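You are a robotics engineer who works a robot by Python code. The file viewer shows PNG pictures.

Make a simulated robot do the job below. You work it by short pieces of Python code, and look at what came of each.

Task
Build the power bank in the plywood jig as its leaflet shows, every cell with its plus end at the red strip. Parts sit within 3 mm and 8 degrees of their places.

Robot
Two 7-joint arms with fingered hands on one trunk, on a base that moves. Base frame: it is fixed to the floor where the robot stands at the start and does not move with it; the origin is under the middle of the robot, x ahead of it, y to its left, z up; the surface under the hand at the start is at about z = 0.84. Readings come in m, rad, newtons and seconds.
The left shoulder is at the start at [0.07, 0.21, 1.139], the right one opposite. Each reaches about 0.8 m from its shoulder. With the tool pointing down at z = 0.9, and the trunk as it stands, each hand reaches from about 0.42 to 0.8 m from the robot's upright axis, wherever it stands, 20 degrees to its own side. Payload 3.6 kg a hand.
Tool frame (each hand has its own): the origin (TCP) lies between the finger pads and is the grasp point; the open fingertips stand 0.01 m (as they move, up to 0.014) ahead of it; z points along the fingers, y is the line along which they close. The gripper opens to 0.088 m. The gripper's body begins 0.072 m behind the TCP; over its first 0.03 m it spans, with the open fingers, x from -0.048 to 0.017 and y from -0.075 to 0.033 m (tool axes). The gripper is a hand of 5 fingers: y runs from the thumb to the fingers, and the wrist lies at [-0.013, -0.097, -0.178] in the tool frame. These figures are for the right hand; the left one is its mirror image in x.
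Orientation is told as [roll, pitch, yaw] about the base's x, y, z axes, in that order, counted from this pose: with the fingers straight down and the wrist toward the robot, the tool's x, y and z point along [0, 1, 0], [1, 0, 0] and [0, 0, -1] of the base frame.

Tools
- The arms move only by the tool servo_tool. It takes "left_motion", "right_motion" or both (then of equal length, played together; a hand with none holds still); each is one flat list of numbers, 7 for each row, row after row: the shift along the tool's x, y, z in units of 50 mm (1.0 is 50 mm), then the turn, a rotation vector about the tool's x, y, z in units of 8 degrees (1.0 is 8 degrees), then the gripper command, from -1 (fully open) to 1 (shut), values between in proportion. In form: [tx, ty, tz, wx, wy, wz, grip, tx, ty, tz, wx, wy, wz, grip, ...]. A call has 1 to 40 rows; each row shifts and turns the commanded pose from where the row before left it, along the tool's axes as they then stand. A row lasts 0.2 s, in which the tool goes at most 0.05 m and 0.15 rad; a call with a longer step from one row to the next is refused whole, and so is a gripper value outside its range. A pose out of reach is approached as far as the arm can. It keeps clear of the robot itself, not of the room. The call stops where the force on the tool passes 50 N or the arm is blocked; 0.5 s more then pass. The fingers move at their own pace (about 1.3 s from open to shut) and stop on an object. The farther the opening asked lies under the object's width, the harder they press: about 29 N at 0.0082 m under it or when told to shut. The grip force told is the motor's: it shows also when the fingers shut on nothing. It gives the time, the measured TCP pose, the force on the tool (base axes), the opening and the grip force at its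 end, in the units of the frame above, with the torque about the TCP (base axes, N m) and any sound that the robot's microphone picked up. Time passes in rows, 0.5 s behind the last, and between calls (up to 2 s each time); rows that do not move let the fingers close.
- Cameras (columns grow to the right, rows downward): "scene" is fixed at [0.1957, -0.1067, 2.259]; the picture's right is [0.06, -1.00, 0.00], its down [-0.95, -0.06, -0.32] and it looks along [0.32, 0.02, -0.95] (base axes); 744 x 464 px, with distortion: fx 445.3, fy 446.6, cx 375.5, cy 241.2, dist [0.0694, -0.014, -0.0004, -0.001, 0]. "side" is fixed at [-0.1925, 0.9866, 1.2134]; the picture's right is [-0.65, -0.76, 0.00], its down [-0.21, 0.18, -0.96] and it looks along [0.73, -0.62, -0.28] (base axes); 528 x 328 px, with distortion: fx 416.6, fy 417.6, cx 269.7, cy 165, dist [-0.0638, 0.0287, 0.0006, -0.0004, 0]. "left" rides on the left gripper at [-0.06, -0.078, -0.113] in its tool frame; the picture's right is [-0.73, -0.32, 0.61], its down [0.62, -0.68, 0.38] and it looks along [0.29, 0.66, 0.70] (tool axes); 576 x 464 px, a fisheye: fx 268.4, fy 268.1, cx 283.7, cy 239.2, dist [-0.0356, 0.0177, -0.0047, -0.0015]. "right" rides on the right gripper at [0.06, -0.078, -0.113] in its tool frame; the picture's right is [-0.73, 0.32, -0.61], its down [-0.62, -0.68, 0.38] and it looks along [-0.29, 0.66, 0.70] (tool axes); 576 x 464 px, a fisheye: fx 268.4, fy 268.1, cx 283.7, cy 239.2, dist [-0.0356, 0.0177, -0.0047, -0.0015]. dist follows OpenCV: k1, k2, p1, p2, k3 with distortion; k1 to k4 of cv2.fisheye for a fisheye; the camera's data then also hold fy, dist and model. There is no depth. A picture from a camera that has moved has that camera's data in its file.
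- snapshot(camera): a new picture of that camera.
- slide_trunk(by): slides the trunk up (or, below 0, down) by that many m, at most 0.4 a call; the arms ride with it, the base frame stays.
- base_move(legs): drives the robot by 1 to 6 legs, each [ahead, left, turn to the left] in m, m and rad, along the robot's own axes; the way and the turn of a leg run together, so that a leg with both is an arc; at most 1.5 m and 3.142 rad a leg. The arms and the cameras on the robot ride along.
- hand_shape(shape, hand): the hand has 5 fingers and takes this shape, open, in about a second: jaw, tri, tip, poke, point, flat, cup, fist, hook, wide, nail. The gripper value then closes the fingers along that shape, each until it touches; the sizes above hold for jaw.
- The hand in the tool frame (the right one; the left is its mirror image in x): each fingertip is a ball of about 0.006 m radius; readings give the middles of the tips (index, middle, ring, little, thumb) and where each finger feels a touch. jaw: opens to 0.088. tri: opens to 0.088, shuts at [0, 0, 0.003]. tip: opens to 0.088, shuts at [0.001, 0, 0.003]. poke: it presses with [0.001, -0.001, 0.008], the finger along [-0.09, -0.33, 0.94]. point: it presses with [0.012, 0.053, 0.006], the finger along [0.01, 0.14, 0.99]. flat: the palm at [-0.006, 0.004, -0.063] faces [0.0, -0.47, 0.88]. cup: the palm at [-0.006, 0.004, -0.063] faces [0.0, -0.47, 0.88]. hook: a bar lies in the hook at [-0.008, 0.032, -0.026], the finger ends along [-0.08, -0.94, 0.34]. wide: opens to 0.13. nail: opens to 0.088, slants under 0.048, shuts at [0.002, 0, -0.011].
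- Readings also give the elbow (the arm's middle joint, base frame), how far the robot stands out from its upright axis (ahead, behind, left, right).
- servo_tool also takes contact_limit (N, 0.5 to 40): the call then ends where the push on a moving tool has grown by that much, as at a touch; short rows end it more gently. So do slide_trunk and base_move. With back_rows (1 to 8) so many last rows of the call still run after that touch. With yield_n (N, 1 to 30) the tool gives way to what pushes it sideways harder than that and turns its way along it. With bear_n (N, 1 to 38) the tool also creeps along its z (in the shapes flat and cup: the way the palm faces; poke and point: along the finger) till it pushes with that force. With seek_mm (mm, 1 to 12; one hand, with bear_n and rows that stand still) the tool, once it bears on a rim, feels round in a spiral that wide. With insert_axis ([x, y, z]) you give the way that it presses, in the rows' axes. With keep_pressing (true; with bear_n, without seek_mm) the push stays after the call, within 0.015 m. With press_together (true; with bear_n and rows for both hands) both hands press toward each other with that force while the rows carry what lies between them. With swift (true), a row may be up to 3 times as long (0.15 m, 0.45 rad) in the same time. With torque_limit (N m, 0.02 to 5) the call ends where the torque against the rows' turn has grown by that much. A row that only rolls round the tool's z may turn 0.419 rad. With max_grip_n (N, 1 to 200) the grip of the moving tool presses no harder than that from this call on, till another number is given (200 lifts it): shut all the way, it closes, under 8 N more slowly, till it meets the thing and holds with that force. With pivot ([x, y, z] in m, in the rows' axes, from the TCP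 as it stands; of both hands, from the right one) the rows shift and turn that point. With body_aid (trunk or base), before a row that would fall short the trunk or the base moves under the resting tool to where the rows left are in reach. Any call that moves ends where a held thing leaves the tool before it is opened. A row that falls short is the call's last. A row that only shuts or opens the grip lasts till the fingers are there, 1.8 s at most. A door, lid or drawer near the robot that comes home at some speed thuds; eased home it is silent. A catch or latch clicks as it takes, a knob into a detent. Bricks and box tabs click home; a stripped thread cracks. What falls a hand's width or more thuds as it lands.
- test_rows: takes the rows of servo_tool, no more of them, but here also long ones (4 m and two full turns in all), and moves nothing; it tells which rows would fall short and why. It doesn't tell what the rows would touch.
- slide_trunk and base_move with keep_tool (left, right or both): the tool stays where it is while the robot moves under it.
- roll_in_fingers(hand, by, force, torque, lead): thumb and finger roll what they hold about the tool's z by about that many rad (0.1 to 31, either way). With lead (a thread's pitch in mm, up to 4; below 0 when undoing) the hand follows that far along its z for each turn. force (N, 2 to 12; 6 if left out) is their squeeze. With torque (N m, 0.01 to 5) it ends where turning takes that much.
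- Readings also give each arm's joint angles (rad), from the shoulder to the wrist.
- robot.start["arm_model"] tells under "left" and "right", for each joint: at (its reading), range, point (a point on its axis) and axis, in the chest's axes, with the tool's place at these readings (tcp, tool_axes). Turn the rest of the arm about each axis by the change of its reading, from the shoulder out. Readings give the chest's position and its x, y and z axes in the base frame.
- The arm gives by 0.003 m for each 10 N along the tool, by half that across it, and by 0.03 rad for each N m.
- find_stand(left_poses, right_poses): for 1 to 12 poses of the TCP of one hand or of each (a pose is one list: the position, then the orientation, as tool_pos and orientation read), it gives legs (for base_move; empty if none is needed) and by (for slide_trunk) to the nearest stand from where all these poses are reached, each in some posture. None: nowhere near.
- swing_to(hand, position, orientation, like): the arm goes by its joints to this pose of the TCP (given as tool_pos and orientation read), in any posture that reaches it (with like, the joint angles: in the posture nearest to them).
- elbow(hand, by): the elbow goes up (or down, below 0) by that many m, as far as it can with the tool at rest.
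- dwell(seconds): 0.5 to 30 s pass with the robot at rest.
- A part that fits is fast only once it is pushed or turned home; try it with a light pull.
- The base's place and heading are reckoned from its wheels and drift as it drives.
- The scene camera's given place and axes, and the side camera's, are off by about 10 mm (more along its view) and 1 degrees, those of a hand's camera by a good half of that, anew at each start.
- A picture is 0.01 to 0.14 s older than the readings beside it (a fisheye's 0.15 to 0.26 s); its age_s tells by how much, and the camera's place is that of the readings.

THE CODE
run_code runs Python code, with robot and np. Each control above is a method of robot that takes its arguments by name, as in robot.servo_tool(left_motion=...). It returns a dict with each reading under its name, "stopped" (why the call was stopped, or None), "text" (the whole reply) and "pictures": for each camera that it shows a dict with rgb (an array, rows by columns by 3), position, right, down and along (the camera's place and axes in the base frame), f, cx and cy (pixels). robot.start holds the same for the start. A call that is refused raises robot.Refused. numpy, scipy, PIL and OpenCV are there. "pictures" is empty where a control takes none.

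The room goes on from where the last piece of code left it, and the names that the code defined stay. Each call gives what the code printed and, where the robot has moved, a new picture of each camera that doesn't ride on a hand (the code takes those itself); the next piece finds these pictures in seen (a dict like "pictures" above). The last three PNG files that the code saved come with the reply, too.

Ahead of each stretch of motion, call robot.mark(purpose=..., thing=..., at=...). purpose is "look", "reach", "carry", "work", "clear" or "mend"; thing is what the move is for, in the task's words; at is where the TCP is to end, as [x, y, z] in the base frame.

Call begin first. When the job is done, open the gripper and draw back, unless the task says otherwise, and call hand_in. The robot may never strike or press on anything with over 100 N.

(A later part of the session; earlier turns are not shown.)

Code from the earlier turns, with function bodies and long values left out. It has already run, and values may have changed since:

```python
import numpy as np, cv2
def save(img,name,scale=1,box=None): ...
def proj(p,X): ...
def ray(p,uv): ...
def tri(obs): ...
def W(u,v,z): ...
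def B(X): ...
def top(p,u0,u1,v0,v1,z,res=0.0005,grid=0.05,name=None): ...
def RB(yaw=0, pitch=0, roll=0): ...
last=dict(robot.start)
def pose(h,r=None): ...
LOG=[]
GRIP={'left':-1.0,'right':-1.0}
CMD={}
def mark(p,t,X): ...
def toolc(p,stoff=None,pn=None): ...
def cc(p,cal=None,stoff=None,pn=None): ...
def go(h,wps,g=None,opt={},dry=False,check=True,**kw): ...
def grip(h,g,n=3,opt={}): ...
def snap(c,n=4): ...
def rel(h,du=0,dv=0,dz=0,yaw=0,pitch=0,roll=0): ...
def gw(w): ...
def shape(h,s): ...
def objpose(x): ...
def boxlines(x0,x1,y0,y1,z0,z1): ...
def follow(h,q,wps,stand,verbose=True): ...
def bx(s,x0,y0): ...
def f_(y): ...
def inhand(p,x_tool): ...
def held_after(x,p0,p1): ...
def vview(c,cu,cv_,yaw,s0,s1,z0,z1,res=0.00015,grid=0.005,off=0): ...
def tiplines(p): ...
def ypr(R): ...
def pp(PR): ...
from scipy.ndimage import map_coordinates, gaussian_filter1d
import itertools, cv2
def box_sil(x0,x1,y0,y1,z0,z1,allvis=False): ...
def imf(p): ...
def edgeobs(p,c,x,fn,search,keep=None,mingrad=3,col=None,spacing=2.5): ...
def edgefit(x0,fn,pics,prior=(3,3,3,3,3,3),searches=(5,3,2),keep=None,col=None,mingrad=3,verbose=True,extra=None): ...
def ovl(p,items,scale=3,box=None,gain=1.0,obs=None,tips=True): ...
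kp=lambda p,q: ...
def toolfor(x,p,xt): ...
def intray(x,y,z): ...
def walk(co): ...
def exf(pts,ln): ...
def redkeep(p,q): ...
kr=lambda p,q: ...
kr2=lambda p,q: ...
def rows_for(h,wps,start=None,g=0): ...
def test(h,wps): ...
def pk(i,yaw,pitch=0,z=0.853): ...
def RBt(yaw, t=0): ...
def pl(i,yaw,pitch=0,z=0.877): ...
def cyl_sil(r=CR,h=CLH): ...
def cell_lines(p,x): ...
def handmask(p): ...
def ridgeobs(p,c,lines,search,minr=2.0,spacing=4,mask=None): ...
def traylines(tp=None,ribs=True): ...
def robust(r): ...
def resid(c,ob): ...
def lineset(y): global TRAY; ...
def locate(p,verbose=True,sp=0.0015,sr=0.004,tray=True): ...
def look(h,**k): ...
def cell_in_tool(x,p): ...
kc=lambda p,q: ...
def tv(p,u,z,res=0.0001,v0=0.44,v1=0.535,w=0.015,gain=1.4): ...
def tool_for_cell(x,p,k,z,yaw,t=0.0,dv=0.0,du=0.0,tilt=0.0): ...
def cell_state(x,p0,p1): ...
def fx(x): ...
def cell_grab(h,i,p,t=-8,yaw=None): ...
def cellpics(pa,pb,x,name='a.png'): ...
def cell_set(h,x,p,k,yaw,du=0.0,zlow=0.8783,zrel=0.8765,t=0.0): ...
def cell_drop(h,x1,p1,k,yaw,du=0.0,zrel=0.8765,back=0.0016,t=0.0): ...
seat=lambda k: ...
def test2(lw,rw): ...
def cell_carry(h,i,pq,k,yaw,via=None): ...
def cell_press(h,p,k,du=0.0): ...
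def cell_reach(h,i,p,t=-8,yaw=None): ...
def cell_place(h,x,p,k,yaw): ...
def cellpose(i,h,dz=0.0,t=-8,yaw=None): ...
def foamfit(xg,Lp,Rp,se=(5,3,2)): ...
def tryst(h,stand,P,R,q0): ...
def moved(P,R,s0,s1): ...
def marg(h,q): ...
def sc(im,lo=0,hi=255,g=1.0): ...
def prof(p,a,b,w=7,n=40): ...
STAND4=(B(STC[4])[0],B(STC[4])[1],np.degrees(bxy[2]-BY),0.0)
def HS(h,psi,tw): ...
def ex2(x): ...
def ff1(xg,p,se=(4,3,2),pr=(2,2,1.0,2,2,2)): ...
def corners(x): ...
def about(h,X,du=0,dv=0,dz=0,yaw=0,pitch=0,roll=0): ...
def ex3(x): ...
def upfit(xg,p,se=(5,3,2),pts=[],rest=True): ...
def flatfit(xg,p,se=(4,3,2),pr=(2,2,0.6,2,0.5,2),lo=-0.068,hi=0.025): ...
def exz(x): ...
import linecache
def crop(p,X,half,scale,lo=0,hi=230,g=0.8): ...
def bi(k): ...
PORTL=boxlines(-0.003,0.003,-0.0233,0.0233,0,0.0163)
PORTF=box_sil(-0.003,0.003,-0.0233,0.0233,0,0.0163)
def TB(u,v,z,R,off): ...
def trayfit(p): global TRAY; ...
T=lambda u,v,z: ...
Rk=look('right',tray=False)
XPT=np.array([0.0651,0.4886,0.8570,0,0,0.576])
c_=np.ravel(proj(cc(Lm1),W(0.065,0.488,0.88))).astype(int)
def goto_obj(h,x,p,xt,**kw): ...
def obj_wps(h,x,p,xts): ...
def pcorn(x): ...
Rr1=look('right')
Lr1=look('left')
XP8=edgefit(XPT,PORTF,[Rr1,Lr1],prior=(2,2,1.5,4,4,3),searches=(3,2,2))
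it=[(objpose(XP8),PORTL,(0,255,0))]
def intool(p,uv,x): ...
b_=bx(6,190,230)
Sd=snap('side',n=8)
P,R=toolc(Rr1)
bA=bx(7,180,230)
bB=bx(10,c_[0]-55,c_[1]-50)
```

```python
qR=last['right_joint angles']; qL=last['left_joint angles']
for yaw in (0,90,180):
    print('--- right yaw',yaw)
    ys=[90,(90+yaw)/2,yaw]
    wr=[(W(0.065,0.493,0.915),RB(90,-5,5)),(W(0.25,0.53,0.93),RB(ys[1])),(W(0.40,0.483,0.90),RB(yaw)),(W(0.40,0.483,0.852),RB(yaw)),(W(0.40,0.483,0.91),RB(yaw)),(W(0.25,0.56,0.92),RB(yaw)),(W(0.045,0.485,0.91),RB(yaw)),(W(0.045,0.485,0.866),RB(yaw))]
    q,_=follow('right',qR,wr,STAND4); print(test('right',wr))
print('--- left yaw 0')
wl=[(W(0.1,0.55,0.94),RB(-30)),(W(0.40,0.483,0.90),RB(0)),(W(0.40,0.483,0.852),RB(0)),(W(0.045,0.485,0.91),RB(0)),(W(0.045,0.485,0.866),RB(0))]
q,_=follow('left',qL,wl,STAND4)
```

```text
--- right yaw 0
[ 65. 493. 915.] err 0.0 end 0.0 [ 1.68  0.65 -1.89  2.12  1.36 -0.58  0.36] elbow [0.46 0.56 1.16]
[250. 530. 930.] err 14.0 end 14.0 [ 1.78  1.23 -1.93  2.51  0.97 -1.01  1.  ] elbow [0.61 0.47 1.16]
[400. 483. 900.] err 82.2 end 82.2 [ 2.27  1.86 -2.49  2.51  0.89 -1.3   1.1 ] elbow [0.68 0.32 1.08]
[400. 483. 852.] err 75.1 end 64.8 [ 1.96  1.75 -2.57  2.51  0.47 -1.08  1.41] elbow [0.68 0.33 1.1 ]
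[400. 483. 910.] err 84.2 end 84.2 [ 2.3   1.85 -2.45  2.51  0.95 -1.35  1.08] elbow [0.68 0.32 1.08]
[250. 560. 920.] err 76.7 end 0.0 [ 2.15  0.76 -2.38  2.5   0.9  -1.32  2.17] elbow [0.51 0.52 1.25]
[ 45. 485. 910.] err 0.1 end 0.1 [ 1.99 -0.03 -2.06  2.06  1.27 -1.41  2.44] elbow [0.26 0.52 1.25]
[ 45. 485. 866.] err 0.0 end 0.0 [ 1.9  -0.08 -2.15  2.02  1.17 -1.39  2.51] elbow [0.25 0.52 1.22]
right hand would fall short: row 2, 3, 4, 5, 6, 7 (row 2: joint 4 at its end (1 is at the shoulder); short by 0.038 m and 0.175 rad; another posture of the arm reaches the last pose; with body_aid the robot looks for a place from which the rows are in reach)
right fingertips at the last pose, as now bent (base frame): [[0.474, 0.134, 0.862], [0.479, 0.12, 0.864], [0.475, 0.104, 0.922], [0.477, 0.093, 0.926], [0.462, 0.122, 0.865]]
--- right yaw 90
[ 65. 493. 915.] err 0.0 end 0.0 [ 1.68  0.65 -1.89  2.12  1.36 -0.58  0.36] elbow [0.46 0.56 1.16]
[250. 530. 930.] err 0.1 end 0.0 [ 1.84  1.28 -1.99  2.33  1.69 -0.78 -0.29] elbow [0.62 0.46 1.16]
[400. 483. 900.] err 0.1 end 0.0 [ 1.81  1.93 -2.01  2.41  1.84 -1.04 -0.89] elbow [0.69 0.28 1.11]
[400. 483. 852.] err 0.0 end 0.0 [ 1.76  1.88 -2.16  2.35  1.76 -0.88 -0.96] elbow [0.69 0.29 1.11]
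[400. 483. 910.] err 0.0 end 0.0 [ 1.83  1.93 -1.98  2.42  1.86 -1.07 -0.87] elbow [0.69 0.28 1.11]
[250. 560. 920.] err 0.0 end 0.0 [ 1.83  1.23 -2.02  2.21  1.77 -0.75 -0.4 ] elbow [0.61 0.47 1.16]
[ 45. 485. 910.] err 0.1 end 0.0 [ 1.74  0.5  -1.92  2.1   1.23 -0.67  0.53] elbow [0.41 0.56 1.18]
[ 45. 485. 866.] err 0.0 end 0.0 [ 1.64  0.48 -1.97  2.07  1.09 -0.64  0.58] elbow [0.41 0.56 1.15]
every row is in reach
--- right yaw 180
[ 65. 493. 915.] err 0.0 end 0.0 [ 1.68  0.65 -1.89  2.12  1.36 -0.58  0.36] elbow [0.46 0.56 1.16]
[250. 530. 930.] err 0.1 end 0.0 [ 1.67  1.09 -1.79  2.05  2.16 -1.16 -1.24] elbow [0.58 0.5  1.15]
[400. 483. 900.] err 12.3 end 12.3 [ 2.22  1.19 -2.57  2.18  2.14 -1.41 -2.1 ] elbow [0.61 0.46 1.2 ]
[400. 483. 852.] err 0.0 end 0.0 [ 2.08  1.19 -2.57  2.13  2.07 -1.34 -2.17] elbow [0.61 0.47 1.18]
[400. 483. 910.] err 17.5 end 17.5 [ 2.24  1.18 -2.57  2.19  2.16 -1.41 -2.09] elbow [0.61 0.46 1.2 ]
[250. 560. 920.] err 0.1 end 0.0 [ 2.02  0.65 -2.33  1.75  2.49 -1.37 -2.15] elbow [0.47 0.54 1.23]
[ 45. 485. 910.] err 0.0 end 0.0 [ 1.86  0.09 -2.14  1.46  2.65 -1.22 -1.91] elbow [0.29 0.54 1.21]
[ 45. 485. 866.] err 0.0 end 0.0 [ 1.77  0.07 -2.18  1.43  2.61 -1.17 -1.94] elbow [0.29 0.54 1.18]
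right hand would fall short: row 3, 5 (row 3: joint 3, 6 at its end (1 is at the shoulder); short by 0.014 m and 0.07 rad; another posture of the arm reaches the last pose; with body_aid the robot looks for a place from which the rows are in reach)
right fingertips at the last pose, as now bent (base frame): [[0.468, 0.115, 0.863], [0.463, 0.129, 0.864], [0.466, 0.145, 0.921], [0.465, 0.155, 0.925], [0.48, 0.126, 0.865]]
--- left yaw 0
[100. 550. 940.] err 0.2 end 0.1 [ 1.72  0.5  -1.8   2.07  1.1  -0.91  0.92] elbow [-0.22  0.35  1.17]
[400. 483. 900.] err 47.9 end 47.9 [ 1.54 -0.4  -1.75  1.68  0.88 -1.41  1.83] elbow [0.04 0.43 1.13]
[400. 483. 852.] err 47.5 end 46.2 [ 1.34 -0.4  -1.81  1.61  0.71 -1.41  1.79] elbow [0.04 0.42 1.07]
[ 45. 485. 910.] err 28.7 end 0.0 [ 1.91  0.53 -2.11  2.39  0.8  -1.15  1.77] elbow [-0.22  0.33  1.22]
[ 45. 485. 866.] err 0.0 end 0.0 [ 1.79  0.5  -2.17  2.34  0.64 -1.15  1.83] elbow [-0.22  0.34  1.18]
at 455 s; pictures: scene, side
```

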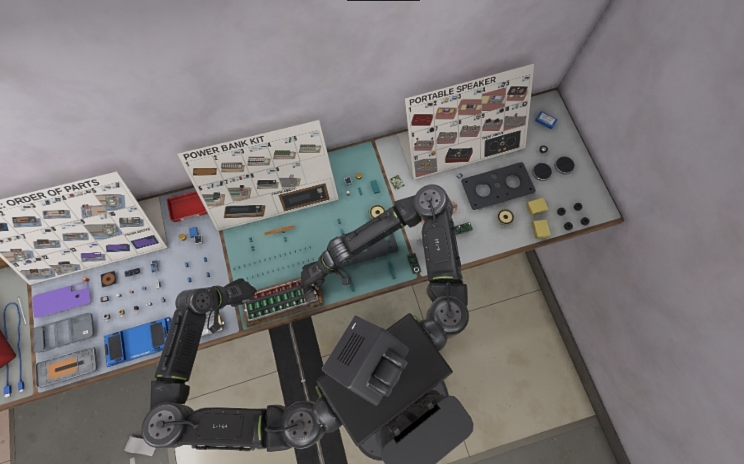

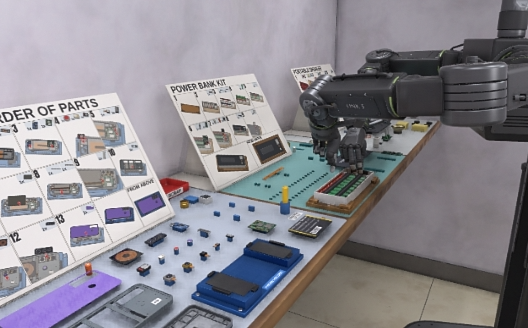

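```python
mark('clear','port block',W(0.066,0.493,0.905))
r=grip('right',gw(0.016),1)
CMD['right']=pose('right')
r=go('right',[rel('right',0,0,0.006),rel('right',0,0,0.02)],step=0.008,blend=0.002)
mark('reach','circuit board',W(0.40,0.483,0.852))
r=go('right',[(W(0.09,0.50,0.915),RB(92)),(W(0.30,0.50,0.915),RB(110)),(W(0.395,0.488,0.892),RB(125))],g=gw(0.036),step=0.032,blend=0.03,hold=1)
Rs1=look('right',tray=True)
X=W(0.400,0.483,0.845)
save(Rs1['rgb'],'a.png',2)
im,bb=crop(Rs1,X,70,8,0,200,0.7); save(im,'b.png'); print(bb)
```

```text
right uvz [ 62.8 492.3 870.9] rpy [ 9.2 -7.2 90.1] F [-0.7 -0.1 -0.3] w 0.0174 gf 0.2 q [1.56, 0.644, -1.941, 2.044, 1.363, -0.457, 0.251]
{'time_s': 456.5, "right joints allow a turn about the tool's z of": [0.0, 0.0], 'stops so far': '1, the hardest at 60 N'} {'left_mean force': [0.07, 0.09, 0.03], 'right_mean force': [0.23, 0.05, 0.81]}
  tips [[0.0088, 0.0137, 0.0045], [-0.0078, 0.0144, 0.0028], [-0.0215, -0.0052, -0.0478], [-0.0303, -0.006, -0.0531], [-0.0001, -0.0155, 0.002]]
right uvz [ 65.1 492.9 892.4] rpy [ 9.1 -7.2 90.1] F [0.7 0.1 0. ] w 0.0174 gf 0.1 q [1.6, 0.66, -1.918, 2.07, 1.414, -0.487, 0.243]
{'time_s': 457.8, "right joints allow a turn about the tool's z of": [0.0, 0.0], 'stops so far': '1, the hardest at 60 N'} {}
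  err mm [2.3 0.5 1.5] deg [ 0.11  0.   -0.01]
right uvz [397.8 488.  894.2] rpy [  0.2   0.2 125.1] F [-0.   0.5 -0.5] w 0.0347 gf 0.0 q [1.689, 1.656, -1.941, 2.234, 2.056, -1.23, -1.431]
{'time_s': 461.4, "right joints allow a turn about the tool's z of": [0.873, -0.873], 'stops so far': '1, the hardest at 60 N'} {}
  err mm [ 2.8 -0.   2.2] deg [-0.01 -0.29  0.07]
no matches
right 333 pts 0 ridge 8 med 0.14 corr [-0.6 -0.3 -0.4] [-0.09 -0.03  0.11] sd [1.2 1.5 1.3] tool [395.6 483.4 893.6] [124.89   0.2    0.25]
(np.int64(153), np.int64(239), np.int64(293), np.int64(379))
at 461 s; pictures: scene, side, a.png, b.png
```

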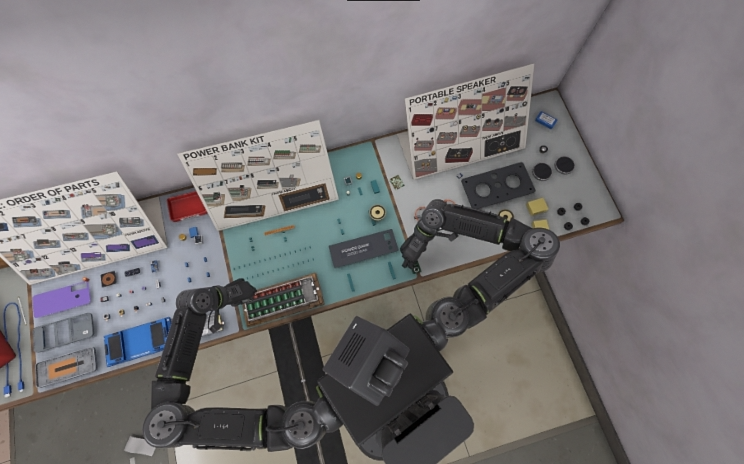

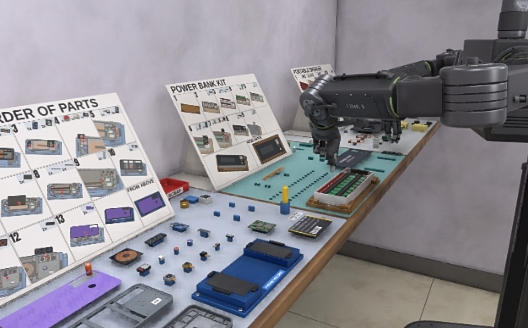

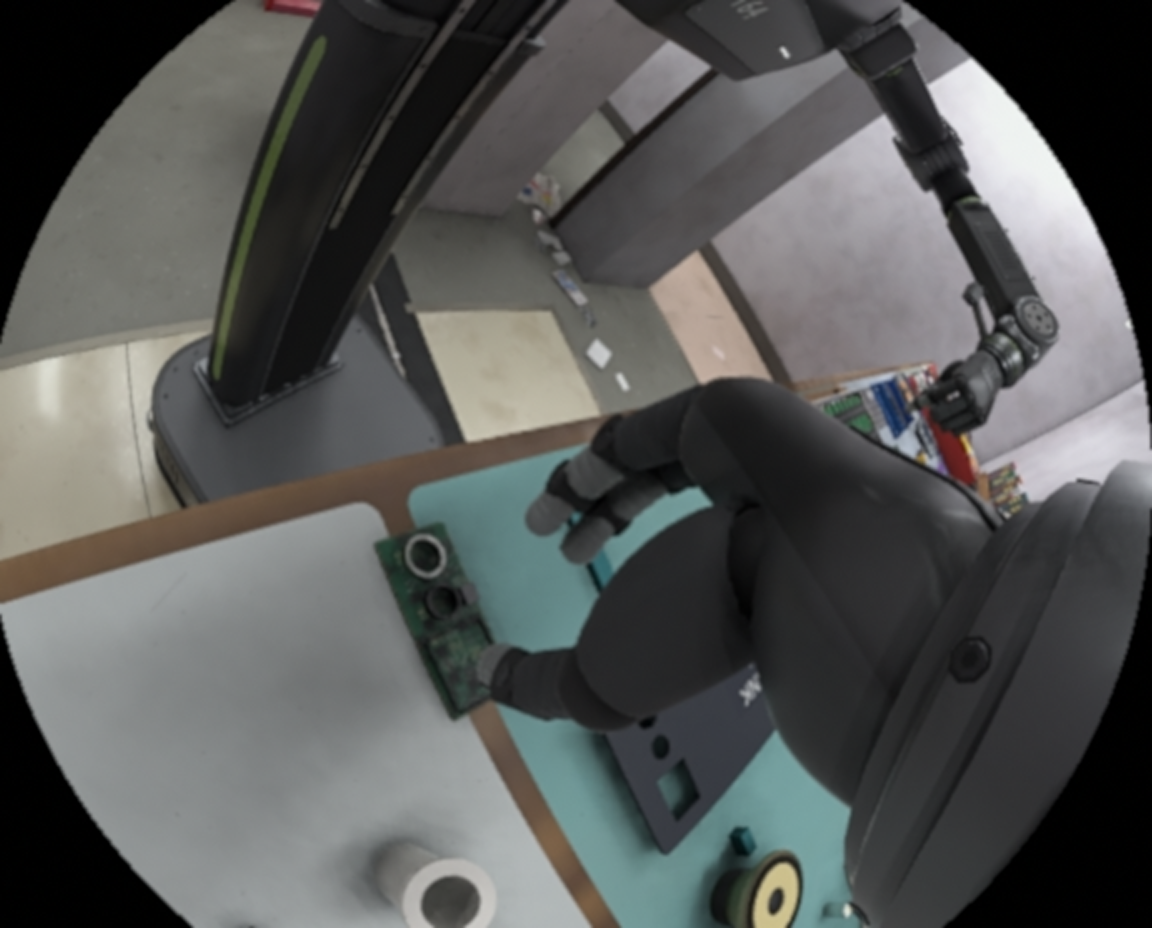

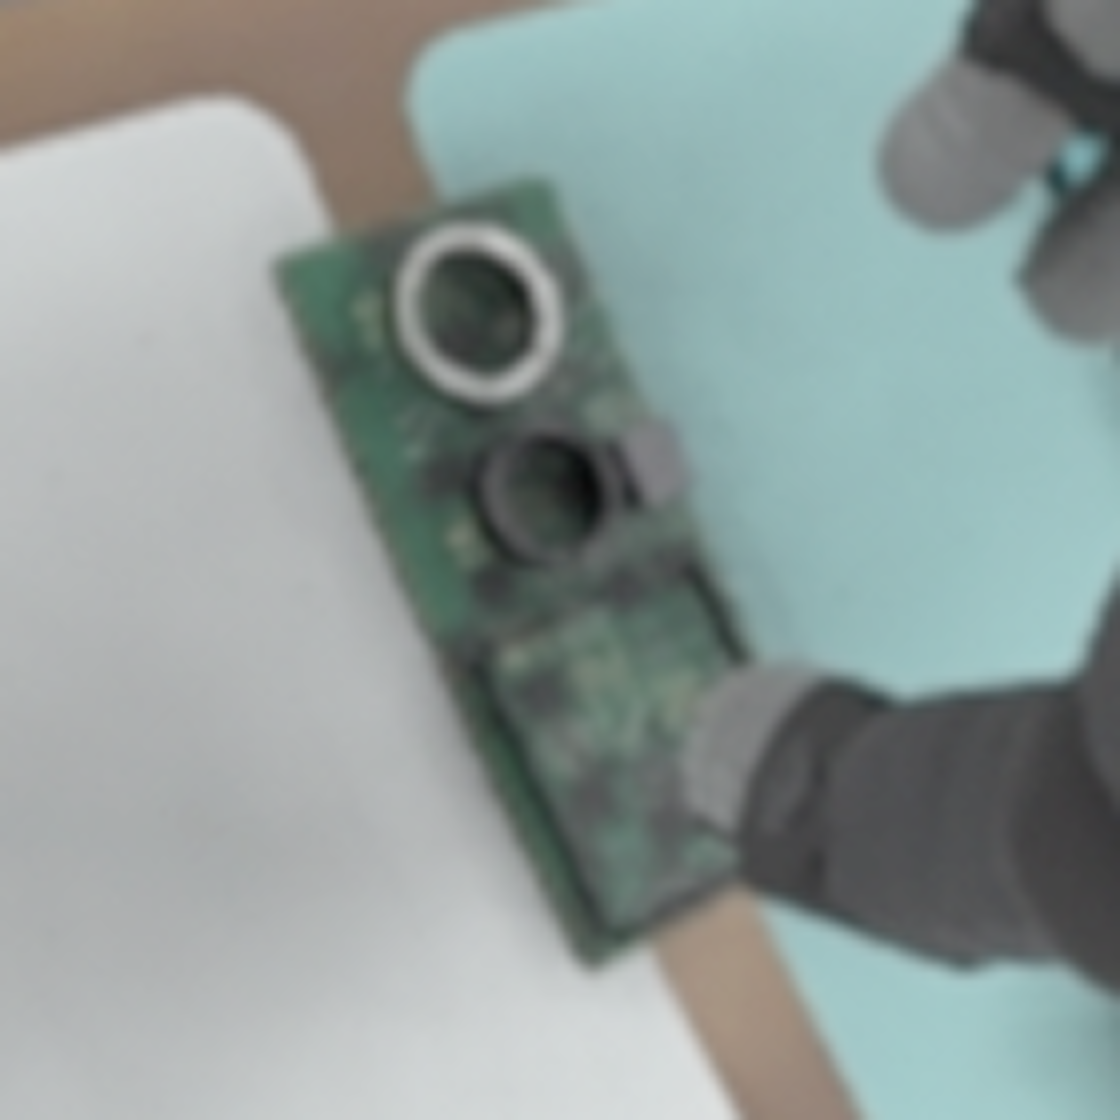

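```python
CA=cc(LOG[129]); CB=cc(Rs1); b8=bx(8,153,239)
def fromtop(px,py): return np.ravel(proj(CA,W(0.37+px*1e-4,0.525-py*1e-4,0.846)))
feat={'FL':((166,750),(548,172)),'FR':((452,747),(268,262)),'BR':((446,90),(592,972)),'white':((316,642),(480,312)),'dark':((314,474),(552,494)),'chip':((202,463),(656,464)),
 'frameBR':((418,102),(615,928)),'frameFR':((420,378),(488,652)),'mat white':((405,873),(268,110)),'mat teal':((250,873),(428,50))}
for k,(a,b2) in feat.items():
    X,e=tri([(CA,fromtop(*a)),(CB,b8(*b2))]); print(k,np.round(B(X)*1000,1),np.round(e,1).tolist())
print(np.round(B(CB['position'])*1000),np.round(B(CA['position'])*1000))
ims=[sc(top(CB,0.37,0.43,0.435,0.525,z,0.0001,0.01),0,200,0.7) for z in (0.843,)]
ims.append(sc(top(CA,0.37,0.43,0.435,0.525,0.843,0.0001,0.01),0,200,0.7))
save(np.hstack(ims),'a.png')
```

```text
FL [386.7 449.9 845.7] [[-0.1, -0.0], [0.1, 0.1]]
FR [415.6 450.2 844.4] [[-0.2, -0.0], [0.1, 0.2]]
BR [414.7 516.2 845.4] [[0.0, 0.0], [-0.0, -0.0]]
white [401.  460.5 850. ] [[-0.0, -0.0], [0.0, 0.0]]
dark [400.9 477.2 849.1] [[0.0, 0.0], [-0.0, -0.0]]
chip [389.9 478.2 848.9] [[-0.1, -0.0], [0.0, 0.1]]
frameBR [411.6 513.9 847.2] [[-0.7, -0.1], [0.5, 0.6]]
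frameFR [411.7 487.2 847.2] [[0.4, 0.0], [-0.2, -0.3]]
mat white [410.8 437.5 844.9] [[-0.2, -0.0], [0.1, 0.2]]
mat teal [394.9 437.1 848. ] [[-0.9, -0.1], [0.5, 0.8]]
[ 487.  479. 1013.] [ 368.  448. 1051.]
at 461 s; pictures: a.png
```

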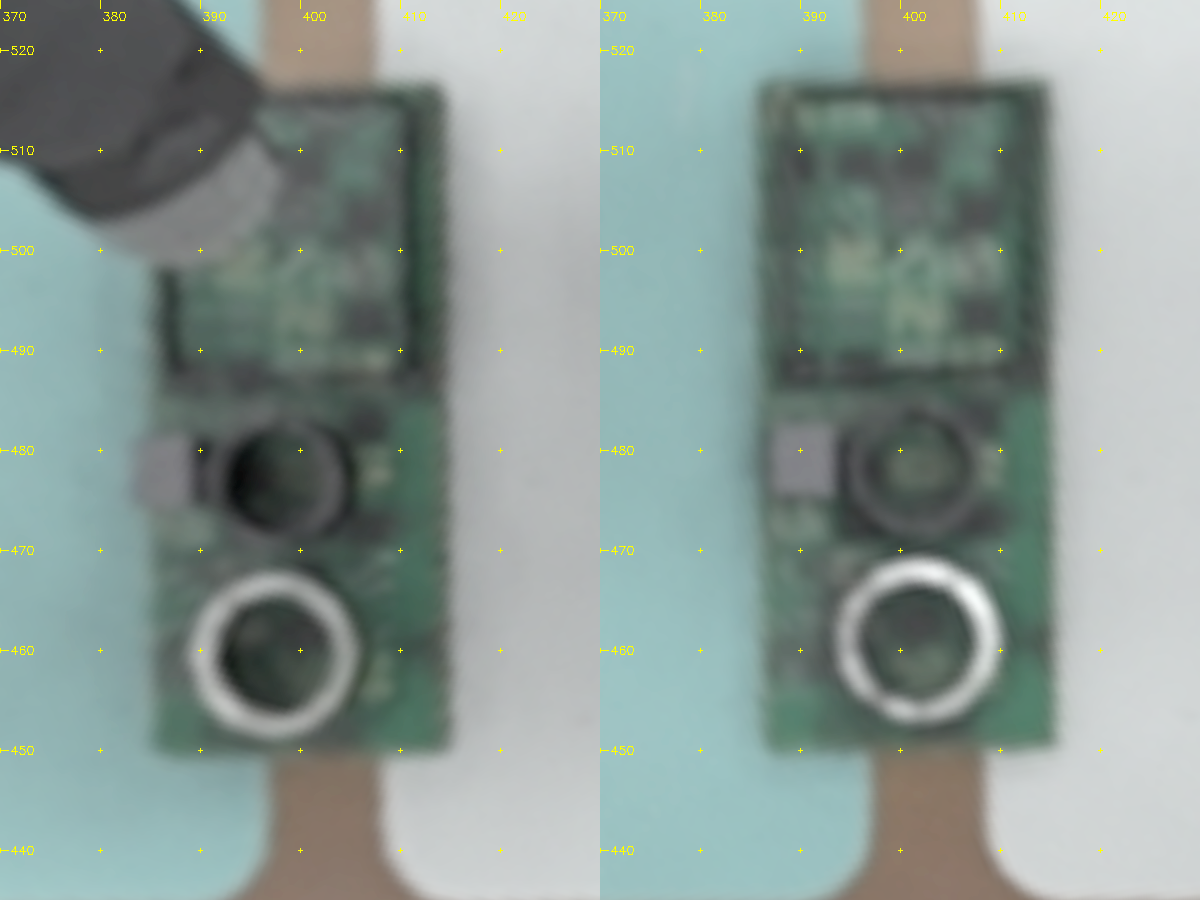

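```python
ks=sorted([k for k in linecache.cache if k.startswith('code')],key=lambda s:int(s[4:]))
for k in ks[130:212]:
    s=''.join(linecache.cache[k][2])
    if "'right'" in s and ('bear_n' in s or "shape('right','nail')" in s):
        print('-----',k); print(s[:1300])
print([ (p['id'],p['tips'][[0,4]].tolist()) for p in LOG[200:218] if p.get('cam')=='right'])
```

```text
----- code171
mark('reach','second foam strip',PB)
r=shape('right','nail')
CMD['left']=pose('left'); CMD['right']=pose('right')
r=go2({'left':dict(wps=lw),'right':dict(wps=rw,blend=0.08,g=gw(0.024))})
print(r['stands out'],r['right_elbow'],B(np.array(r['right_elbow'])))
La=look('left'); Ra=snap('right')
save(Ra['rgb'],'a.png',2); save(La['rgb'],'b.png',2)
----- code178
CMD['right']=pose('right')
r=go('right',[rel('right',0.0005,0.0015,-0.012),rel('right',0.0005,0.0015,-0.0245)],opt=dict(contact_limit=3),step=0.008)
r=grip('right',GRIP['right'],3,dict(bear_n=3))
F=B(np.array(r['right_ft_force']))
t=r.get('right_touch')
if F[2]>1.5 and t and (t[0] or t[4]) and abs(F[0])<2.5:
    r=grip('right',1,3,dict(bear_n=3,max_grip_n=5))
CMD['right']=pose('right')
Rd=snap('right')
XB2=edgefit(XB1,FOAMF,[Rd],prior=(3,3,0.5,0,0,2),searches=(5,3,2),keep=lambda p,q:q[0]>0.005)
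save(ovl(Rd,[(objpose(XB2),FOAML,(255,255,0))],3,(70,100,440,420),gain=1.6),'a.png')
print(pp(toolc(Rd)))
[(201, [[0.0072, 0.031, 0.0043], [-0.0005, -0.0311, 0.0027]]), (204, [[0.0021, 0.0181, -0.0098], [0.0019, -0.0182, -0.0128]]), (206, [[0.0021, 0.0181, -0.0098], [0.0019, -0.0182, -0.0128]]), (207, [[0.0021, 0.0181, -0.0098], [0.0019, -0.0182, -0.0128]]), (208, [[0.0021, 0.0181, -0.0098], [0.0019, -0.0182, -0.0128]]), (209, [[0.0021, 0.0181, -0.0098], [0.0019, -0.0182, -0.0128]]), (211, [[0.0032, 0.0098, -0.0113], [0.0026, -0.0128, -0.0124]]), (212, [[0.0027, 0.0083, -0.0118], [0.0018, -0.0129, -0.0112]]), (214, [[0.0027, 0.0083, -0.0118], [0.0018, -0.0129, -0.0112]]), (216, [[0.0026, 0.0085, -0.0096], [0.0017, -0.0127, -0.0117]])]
at 461 s; pictures: none, as the robot has not moved
```

```python
def ringlines(cx,cy,z,r,n=12): 
    a=np.linspace(0,2*np.pi,n+1); return [((cx+r*np.cos(a[k]),cy+r*np.sin(a[k]),z),(cx+r*np.cos(a[k+1]),cy+r*np.sin(a[k+1]),z)) for k in range(n)]
WR=np.array([0.0001,-0.0226,0.0063]); DR=np.array([0.0002,-0.0058,0.0058])
PCBF=box_sil(-0.0145,0.0145,-0.033,0.033,0,0.0018)
PCBL=boxlines(-0.0145,0.0145,-0.033,0.033,0,0.0018)+ringlines(*WR,0.0069)+ringlines(*DR,0.0057)
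def ringobs(p,x,ctr=WR,rad=0.0069,se=3):
    O,R=objpose(x); C=cc(p); im=imf(p).mean(2); out=[]; hm=None
    for a in np.linspace(0,2*np.pi,24,endpoint=False):
        e=np.array([np.cos(a),np.sin(a),0]); q=ctr+rad*e; t=np.array([-e[1],e[0],0])
        u=proj(C,O+np.array([q,q+t*1e-4])@R.T); d=u[1]-u[0]; d/=np.linalg.norm(d); nn=np.array([-d[1],d[0]])
        s=np.arange(-se-2,se+2.01,0.25); pts=u[0]+s[:,None]*nn
        pr=map_coordinates(im,[pts[:,1],pts[:,0]],order=1,mode='nearest'); G=-gaussian_filter1d(pr,4.5,order=2,mode='nearest')*20
        pk=[i for i in range(8,len(s)-8) if G[i]>=G[i-1] and G[i]>G[i+1] and G[i]>5]
        if not pk: continue
        i=max(pk,key=lambda i:G[i]); ds=0.125*(G[i-1]-G[i+1])/(G[i-1]-2*G[i]+G[i+1]); out.append((q,u[0]+(s[i]+ds)*nn,nn))
    return out
def pcbfit(x,pics,prior=(3,3,0.5,0.5,0.5,3),keep=None,searches=(5,3,2)):
    x0=np.array(x,float)
    for se in searches:
        ro=[(cc(p),ringobs(p,x,se=se)) for p in pics]
        def ex(xx):
            O,R=objpose(xx); e=[]
            for C,ob in ro:
                if ob: e+=list(robust(np.sum((proj(C,O+np.array([o[0] for o in ob])@R.T)-np.array([o[1] for o in ob]))*np.array([o[2] for o in ob]),1)/0.35))
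            return e+list((xx-x0)/np.array([1e-3]*3+[1]*3)/(np.array(prior)+1e-4))
        x=edgefit(x,PCBF,pics,prior=np.array(prior)*3,searches=(se,),keep=keep,extra=ex,verbose=se==searches[-1])
    print('ring obs',[len(o) for _,o in ro])
    return x
XC0=pcbfit([0.4006,0.4831,0.8415,0,0,0.8],[LOG[129]])
XC1=pcbfit(XC0,[Rs1])
save(ovl(Rs1,[(objpose(XC1),PCBL,(255,255,0))],8,bb,1.6),'a.png')
r=shape('right','nail')
CMD['right']=pose('right'); Pc,Rc=toolc(Rs1); offR=CMD['right'][0]-Pc
tg=(W(XC1[0]-0.0002,XC1[1]+0.0105,0.855)+offR,RB(90.8))
r=go('right',[(tg[0]+W(0,0,0.015),RB(93)),tg],g=gw(0.040),gspan=(0,0.6),step=0.012,blend=0.01,hold=1)
print(r['right_fingertips'])
Rt1=snap('right'); XC2=pcbfit(XC1,[Rt1],keep=lambda p,q:q[1]<-0.0)
print(pp(toolc(Rt1)))
save(ovl(Rt1,[(objpose(XC2),PCBL,(255,255,0))],5,(150,190,390,400),1.6),'b.png')
```

```text
fit [400.53 483.29 842.07   0.35  -0.03   0.65] sd [0.1  0.09 0.39 0.41 0.44 0.22] n [92] med 0.17
ring obs [24]
fit [400.19 482.85 842.39   0.42  -0.32   0.13] sd [0.2  0.08 0.37 0.42 0.4  0.29] n [87] med 0.16
ring obs [24]
right uvz [397.7 488.1 894.2] rpy [  0.2   0.2 125.1] F [ 0.4  0.3 -0.5] w 0.0787 gf 0.2 q [1.689, 1.656, -1.941, 2.232, 2.056, -1.23, -1.431]
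{'time_s': 462.3, 'stops so far': '1, the hardest at 60 N'} {}
  tips [[0.001, 0.0491, 0.0016], [-0.0082, -0.0018, -0.0371], [-0.0221, -0.0067, -0.0465], [-0.0302, -0.0064, -0.0516], [0.0001, -0.0496, 0.0024]]
right uvz [400.4 499.7 854.6] rpy [ 0.2 -0.1 90.8] F [-0.  -0.1 -1.3] w 0.0403 gf 0.0 q [1.602, 1.806, -2.007, 2.302, 1.845, -0.843, -0.997]
{'time_s': 464.5, "right joints allow a turn about the tool's z of": [0.698, -1.92], 'stops so far': '1, the hardest at 60 N'} {}
  err mm [-1.7  1.6 -1. ] deg [-0.23  0.05  0.01]
[[0.0011, 0.0264, -0.0119], [-0.0068, -0.0025, -0.039], [-0.0211, -0.006, -0.046], [-0.0298, -0.0074, -0.0521], [0.0008, -0.0261, -0.0105]]
fit [400.06 481.67 842.49   0.31  -0.44   0.2 ] sd [0.27 0.1  0.38 0.43 0.38 0.52] n [54] med 0.21
ring obs [24]
(array([398.2, 493.3, 855.2]), array([90.63,  0.  ,  0.34]))
at 465 s; pictures: scene, side, a.png, b.png
```

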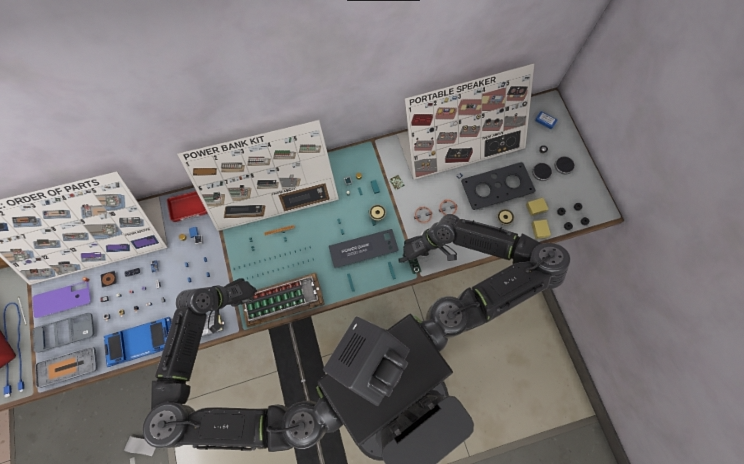

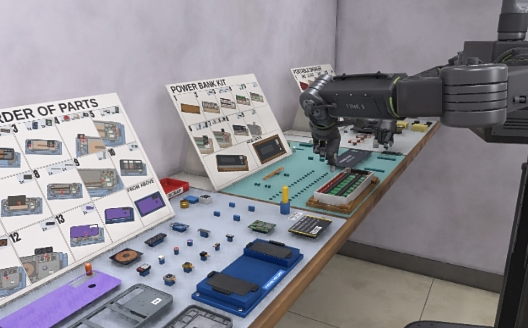

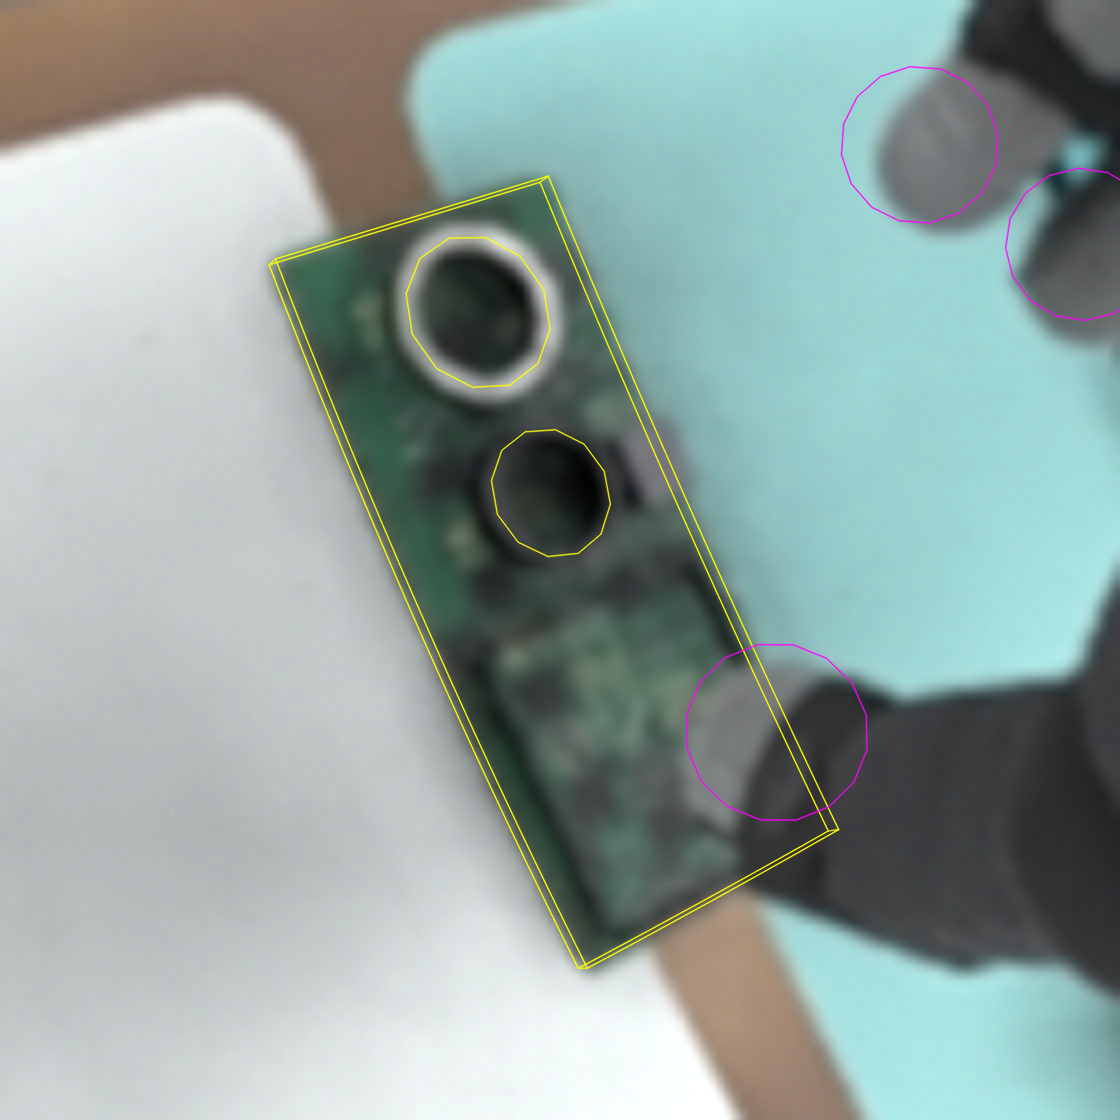

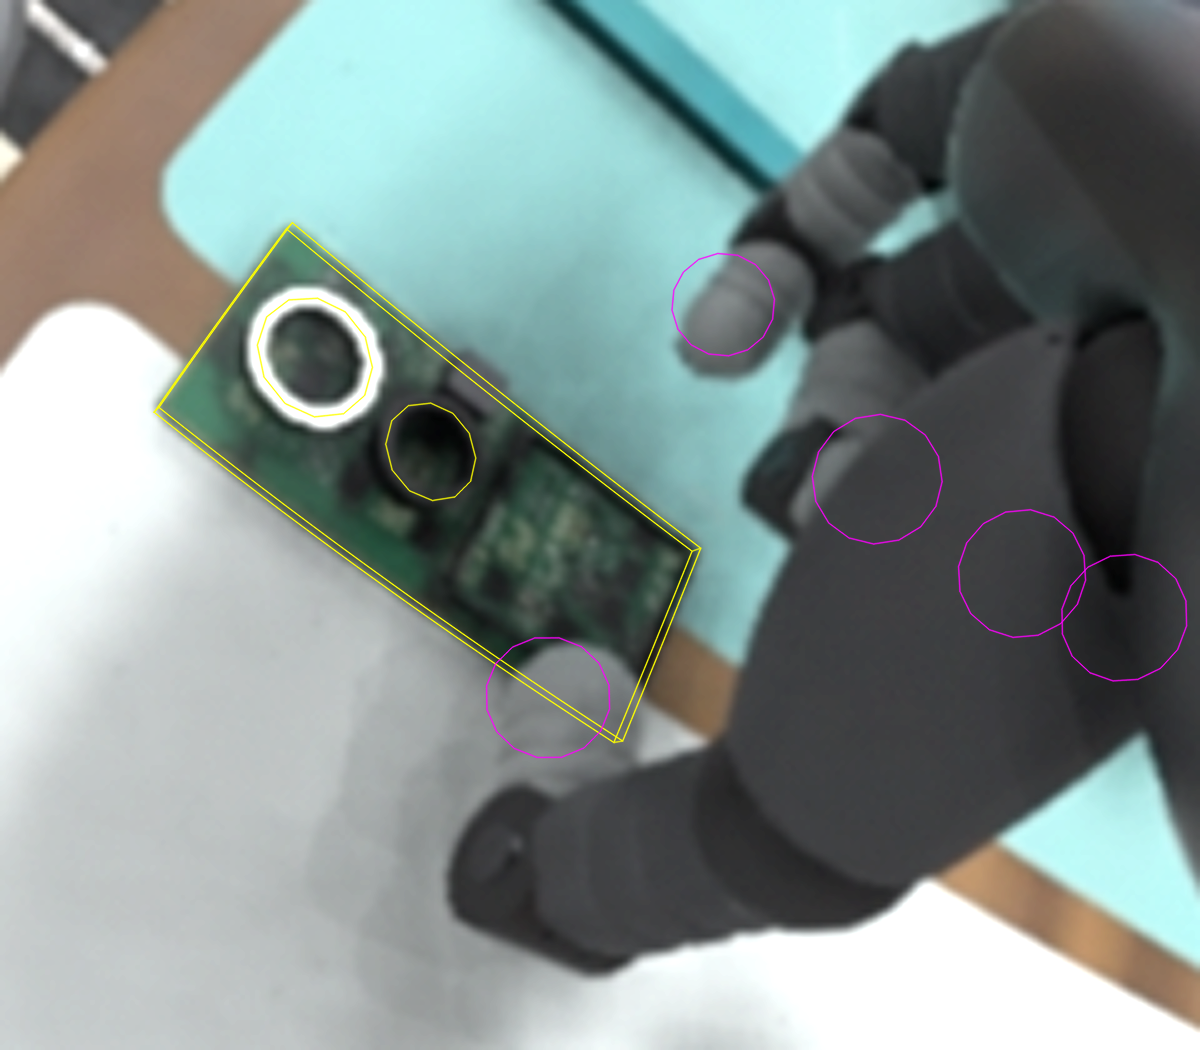

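```python
CMD['right']=pose('right')
r=go('right',[rel('right',0.0018,-0.0015,-0.011,yaw=-0.3),rel('right',0.0018,-0.0015,-0.024,yaw=-0.3)],opt=dict(contact_limit=3),step=0.008)
r=grip('right',GRIP['right'],2,dict(bear_n=3))
F=B(np.array(r['right_ft_force'])); t=r.get('right_touch')
Ru1=snap('right'); XC3=pcbfit(XC2,[Ru1],keep=lambda p,q:q[1]<-0.0); print(pp(toolc(Ru1)))
save(ovl(Ru1,[(objpose(XC3),PCBL,(255,255,0))],5,(150,190,390,400),1.6),'b.png')
```

```text
STOPPED stopped in row 5 (right hand): the force on the tool changed by as much as was asked; the commanded pose now lies on the row's line, as far along as the tool got
right uvz [401.9 497.  836.3] rpy [ 0.3 -0.1 90.3] F [0.4 0.6 0.9] w 0.0402 gf 0.1 q [1.564, 1.785, -2.047, 2.279, 1.829, -0.773, -1.023]
{'time_s': 466.3, "right joints allow a turn about the tool's z of": [0.698, -2.094], 'stops so far': '1, the hardest at 60 N', 'stopped in row 5 (right hand)': "the force on the tool changed by as much as was asked; the commanded pose now lies on the row's line, as far along as the tool got"} {'right_touch': [[0.0037, 0.0232, -0.0039], None, None, None, None]}
  err mm [-0.3 -1.2  5.7] deg [-0.06  0.06 -0.22]
right uvz [402.2 496.8 836.3] rpy [ 0.3 -0.2 90.3] F [-0.7  0.1  3.1] w 0.0402 gf 0.0 q [1.564, 1.785, -2.047, 2.279, 1.831, -0.773, -1.026]
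{'time_s': 466.9, "right joints allow a turn about the tool's z of": [0.698, -2.094], 'stops so far': '1, the hardest at 60 N'} {'left_mean force': [-0.08, 0.32, -0.21], 'right_mean force': [-0.08, 0.34, 1.43], 'right_touch': [[0.0034, 0.0231, -0.004], None, None, None, None]}
  tips [[0.0013, 0.0259, -0.0109], [-0.0068, -0.0025, -0.039], [-0.0211, -0.006, -0.046], [-0.0298, -0.0074, -0.0521], [0.0, -0.0263, -0.0113]]
fit [400.71 481.68 842.43   0.12  -0.45   0.26] sd [0.27 0.11 0.35 0.41 0.35 0.48] n [59] med 0.18
ring obs [24]
(array([400.2, 491.4, 836.3]), array([90.03, -0.15,  0.34]))
at 467 s; pictures: scene, side, b.png
```

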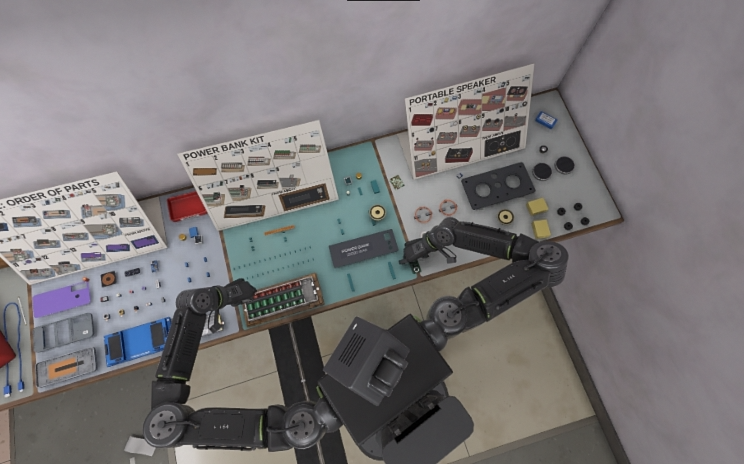

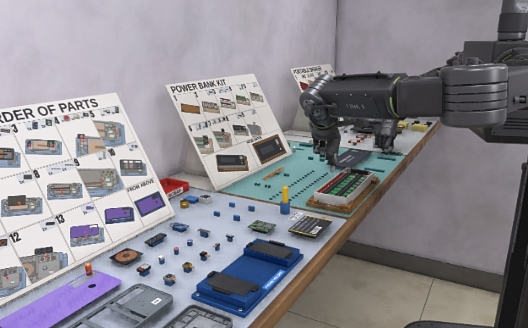

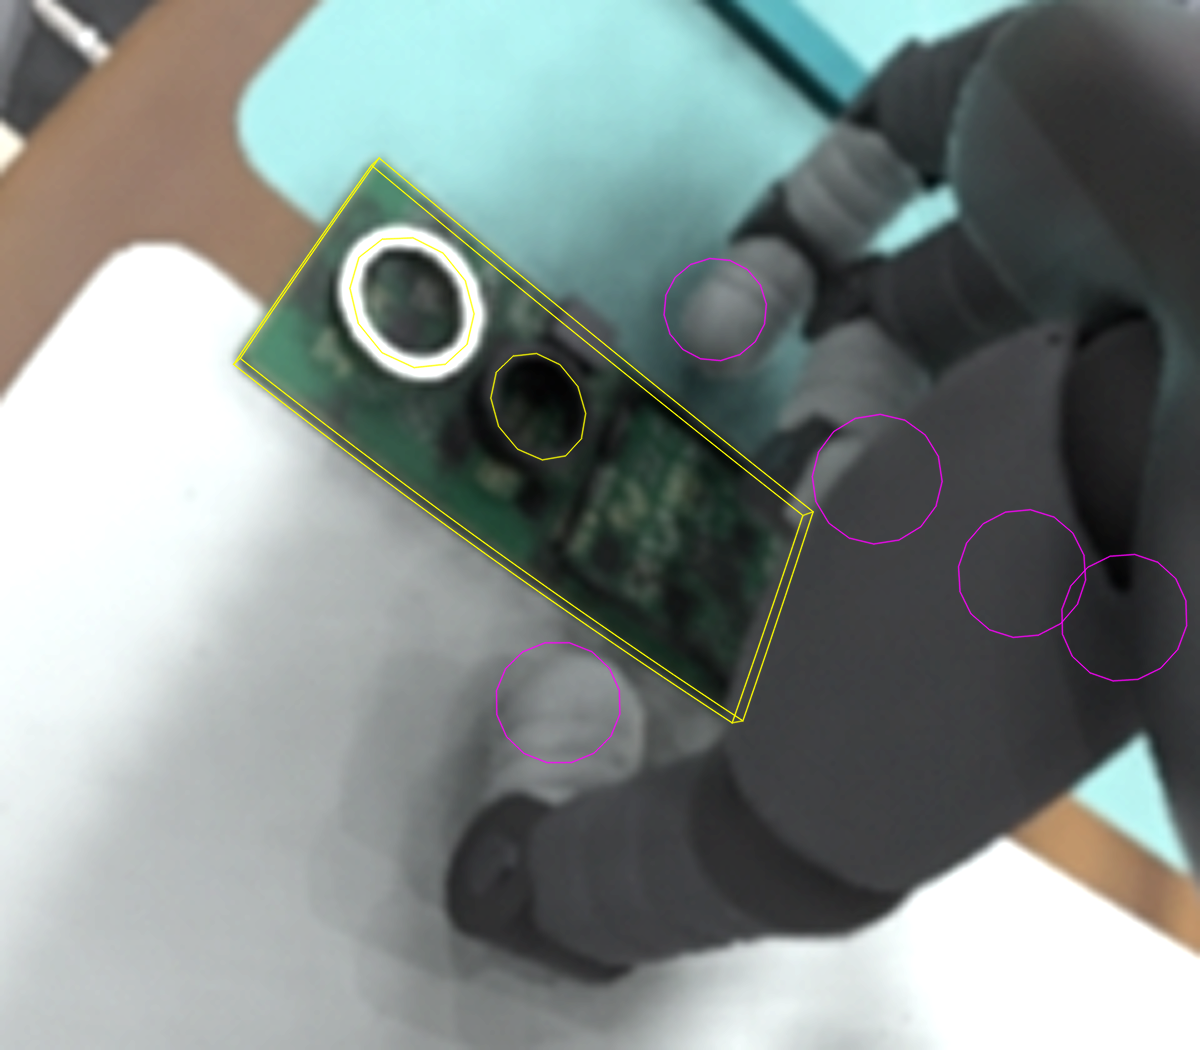

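```python
r=grip('right',1,3,dict(bear_n=3,max_grip_n=5))
CMD['right']=pose('right')
Rv1=snap('right'); XC4=pcbfit(XC3,[Rv1],prior=(3,3,1,3,3,4),keep=lambda p,q:q[1]<-0.0); print(pp(toolc(Rv1)))
save(ovl(Rv1,[(objpose(XC4),PCBL,(255,255,0))],5,(150,190,390,400),1.6),'a.png')
t=r.get('right_touch')
if t and t[0] and t[4] and r['right_width']>0.02:
    mark('carry','circuit board',W(0.045,0.498,0.87))
    r=go('right',[rel('right',0,0,0.024)],step=0.008,hold=1)
    Rw1=snap('right'); xg=held_after(XC4,Rv1,Rw1); print(fx(xg))
    save(ovl(Rw1,[(objpose(xg),PCBL,(255,255,0))],5,(150,190,390,400),1.6),'b.png')
```

```text
right uvz [403.  495.  835.1] rpy [ 0.3 -0.1 90.3] F [2.3 0.7 4.8] w 0.0246 gf 4.6 q [1.562, 1.784, -2.046, 2.276, 1.831, -0.773, -1.028]
{'time_s': 468.8, "right joints allow a turn about the tool's z of": [0.698, -2.269], 'stops so far': '1, the hardest at 60 N'} {'left_mean force': [0.03, 0.02, 0.32], 'right_mean force': [0.19, -0.63, 3.1], 'right_touch': [[0.0002, 0.0139, -0.0059], None, None, None, [-0.0018, -0.0161, -0.0055]]}
  tips [[0.0025, 0.018, -0.0107], [-0.007, -0.0033, -0.0468], [-0.021, -0.0061, -0.0517], [-0.0299, -0.0066, -0.0572], [0.0005, -0.0193, -0.0108]]
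fit [403.21 481.43 842.19  -0.49  -0.37  -1.42] sd [0.37 0.14 0.56 0.82 0.57 0.57] n [60] med 0.2
ring obs [24]
(array([400.8, 491.8, 836.2]), array([90.03, -0.07,  0.32]))
right uvz [401.5 494.8 857.8] rpy [ 0.3 -0.1 90.3] F [-0.7 -0.1 -0.6] w 0.0236 gf 4.9 q [1.58, 1.822, -1.977, 2.313, 1.85, -0.848, -0.995]
{'time_s': 470.1, "right joints allow a turn about the tool's z of": [0.524, -1.745], 'stops so far': '1, the hardest at 60 N'} {'right_touch': [[-0.0023, 0.0144, -0.005], None, None, None, [-0.002, -0.0162, -0.0037]]}
  err mm [-1.5 -0.2 -1.3] deg [ 0.   -0.06  0.  ]
[402.9 482.1 864.8  -0.5  -0.5  -1.4]
at 470 s; pictures: scene, side, a.png, b.png
```

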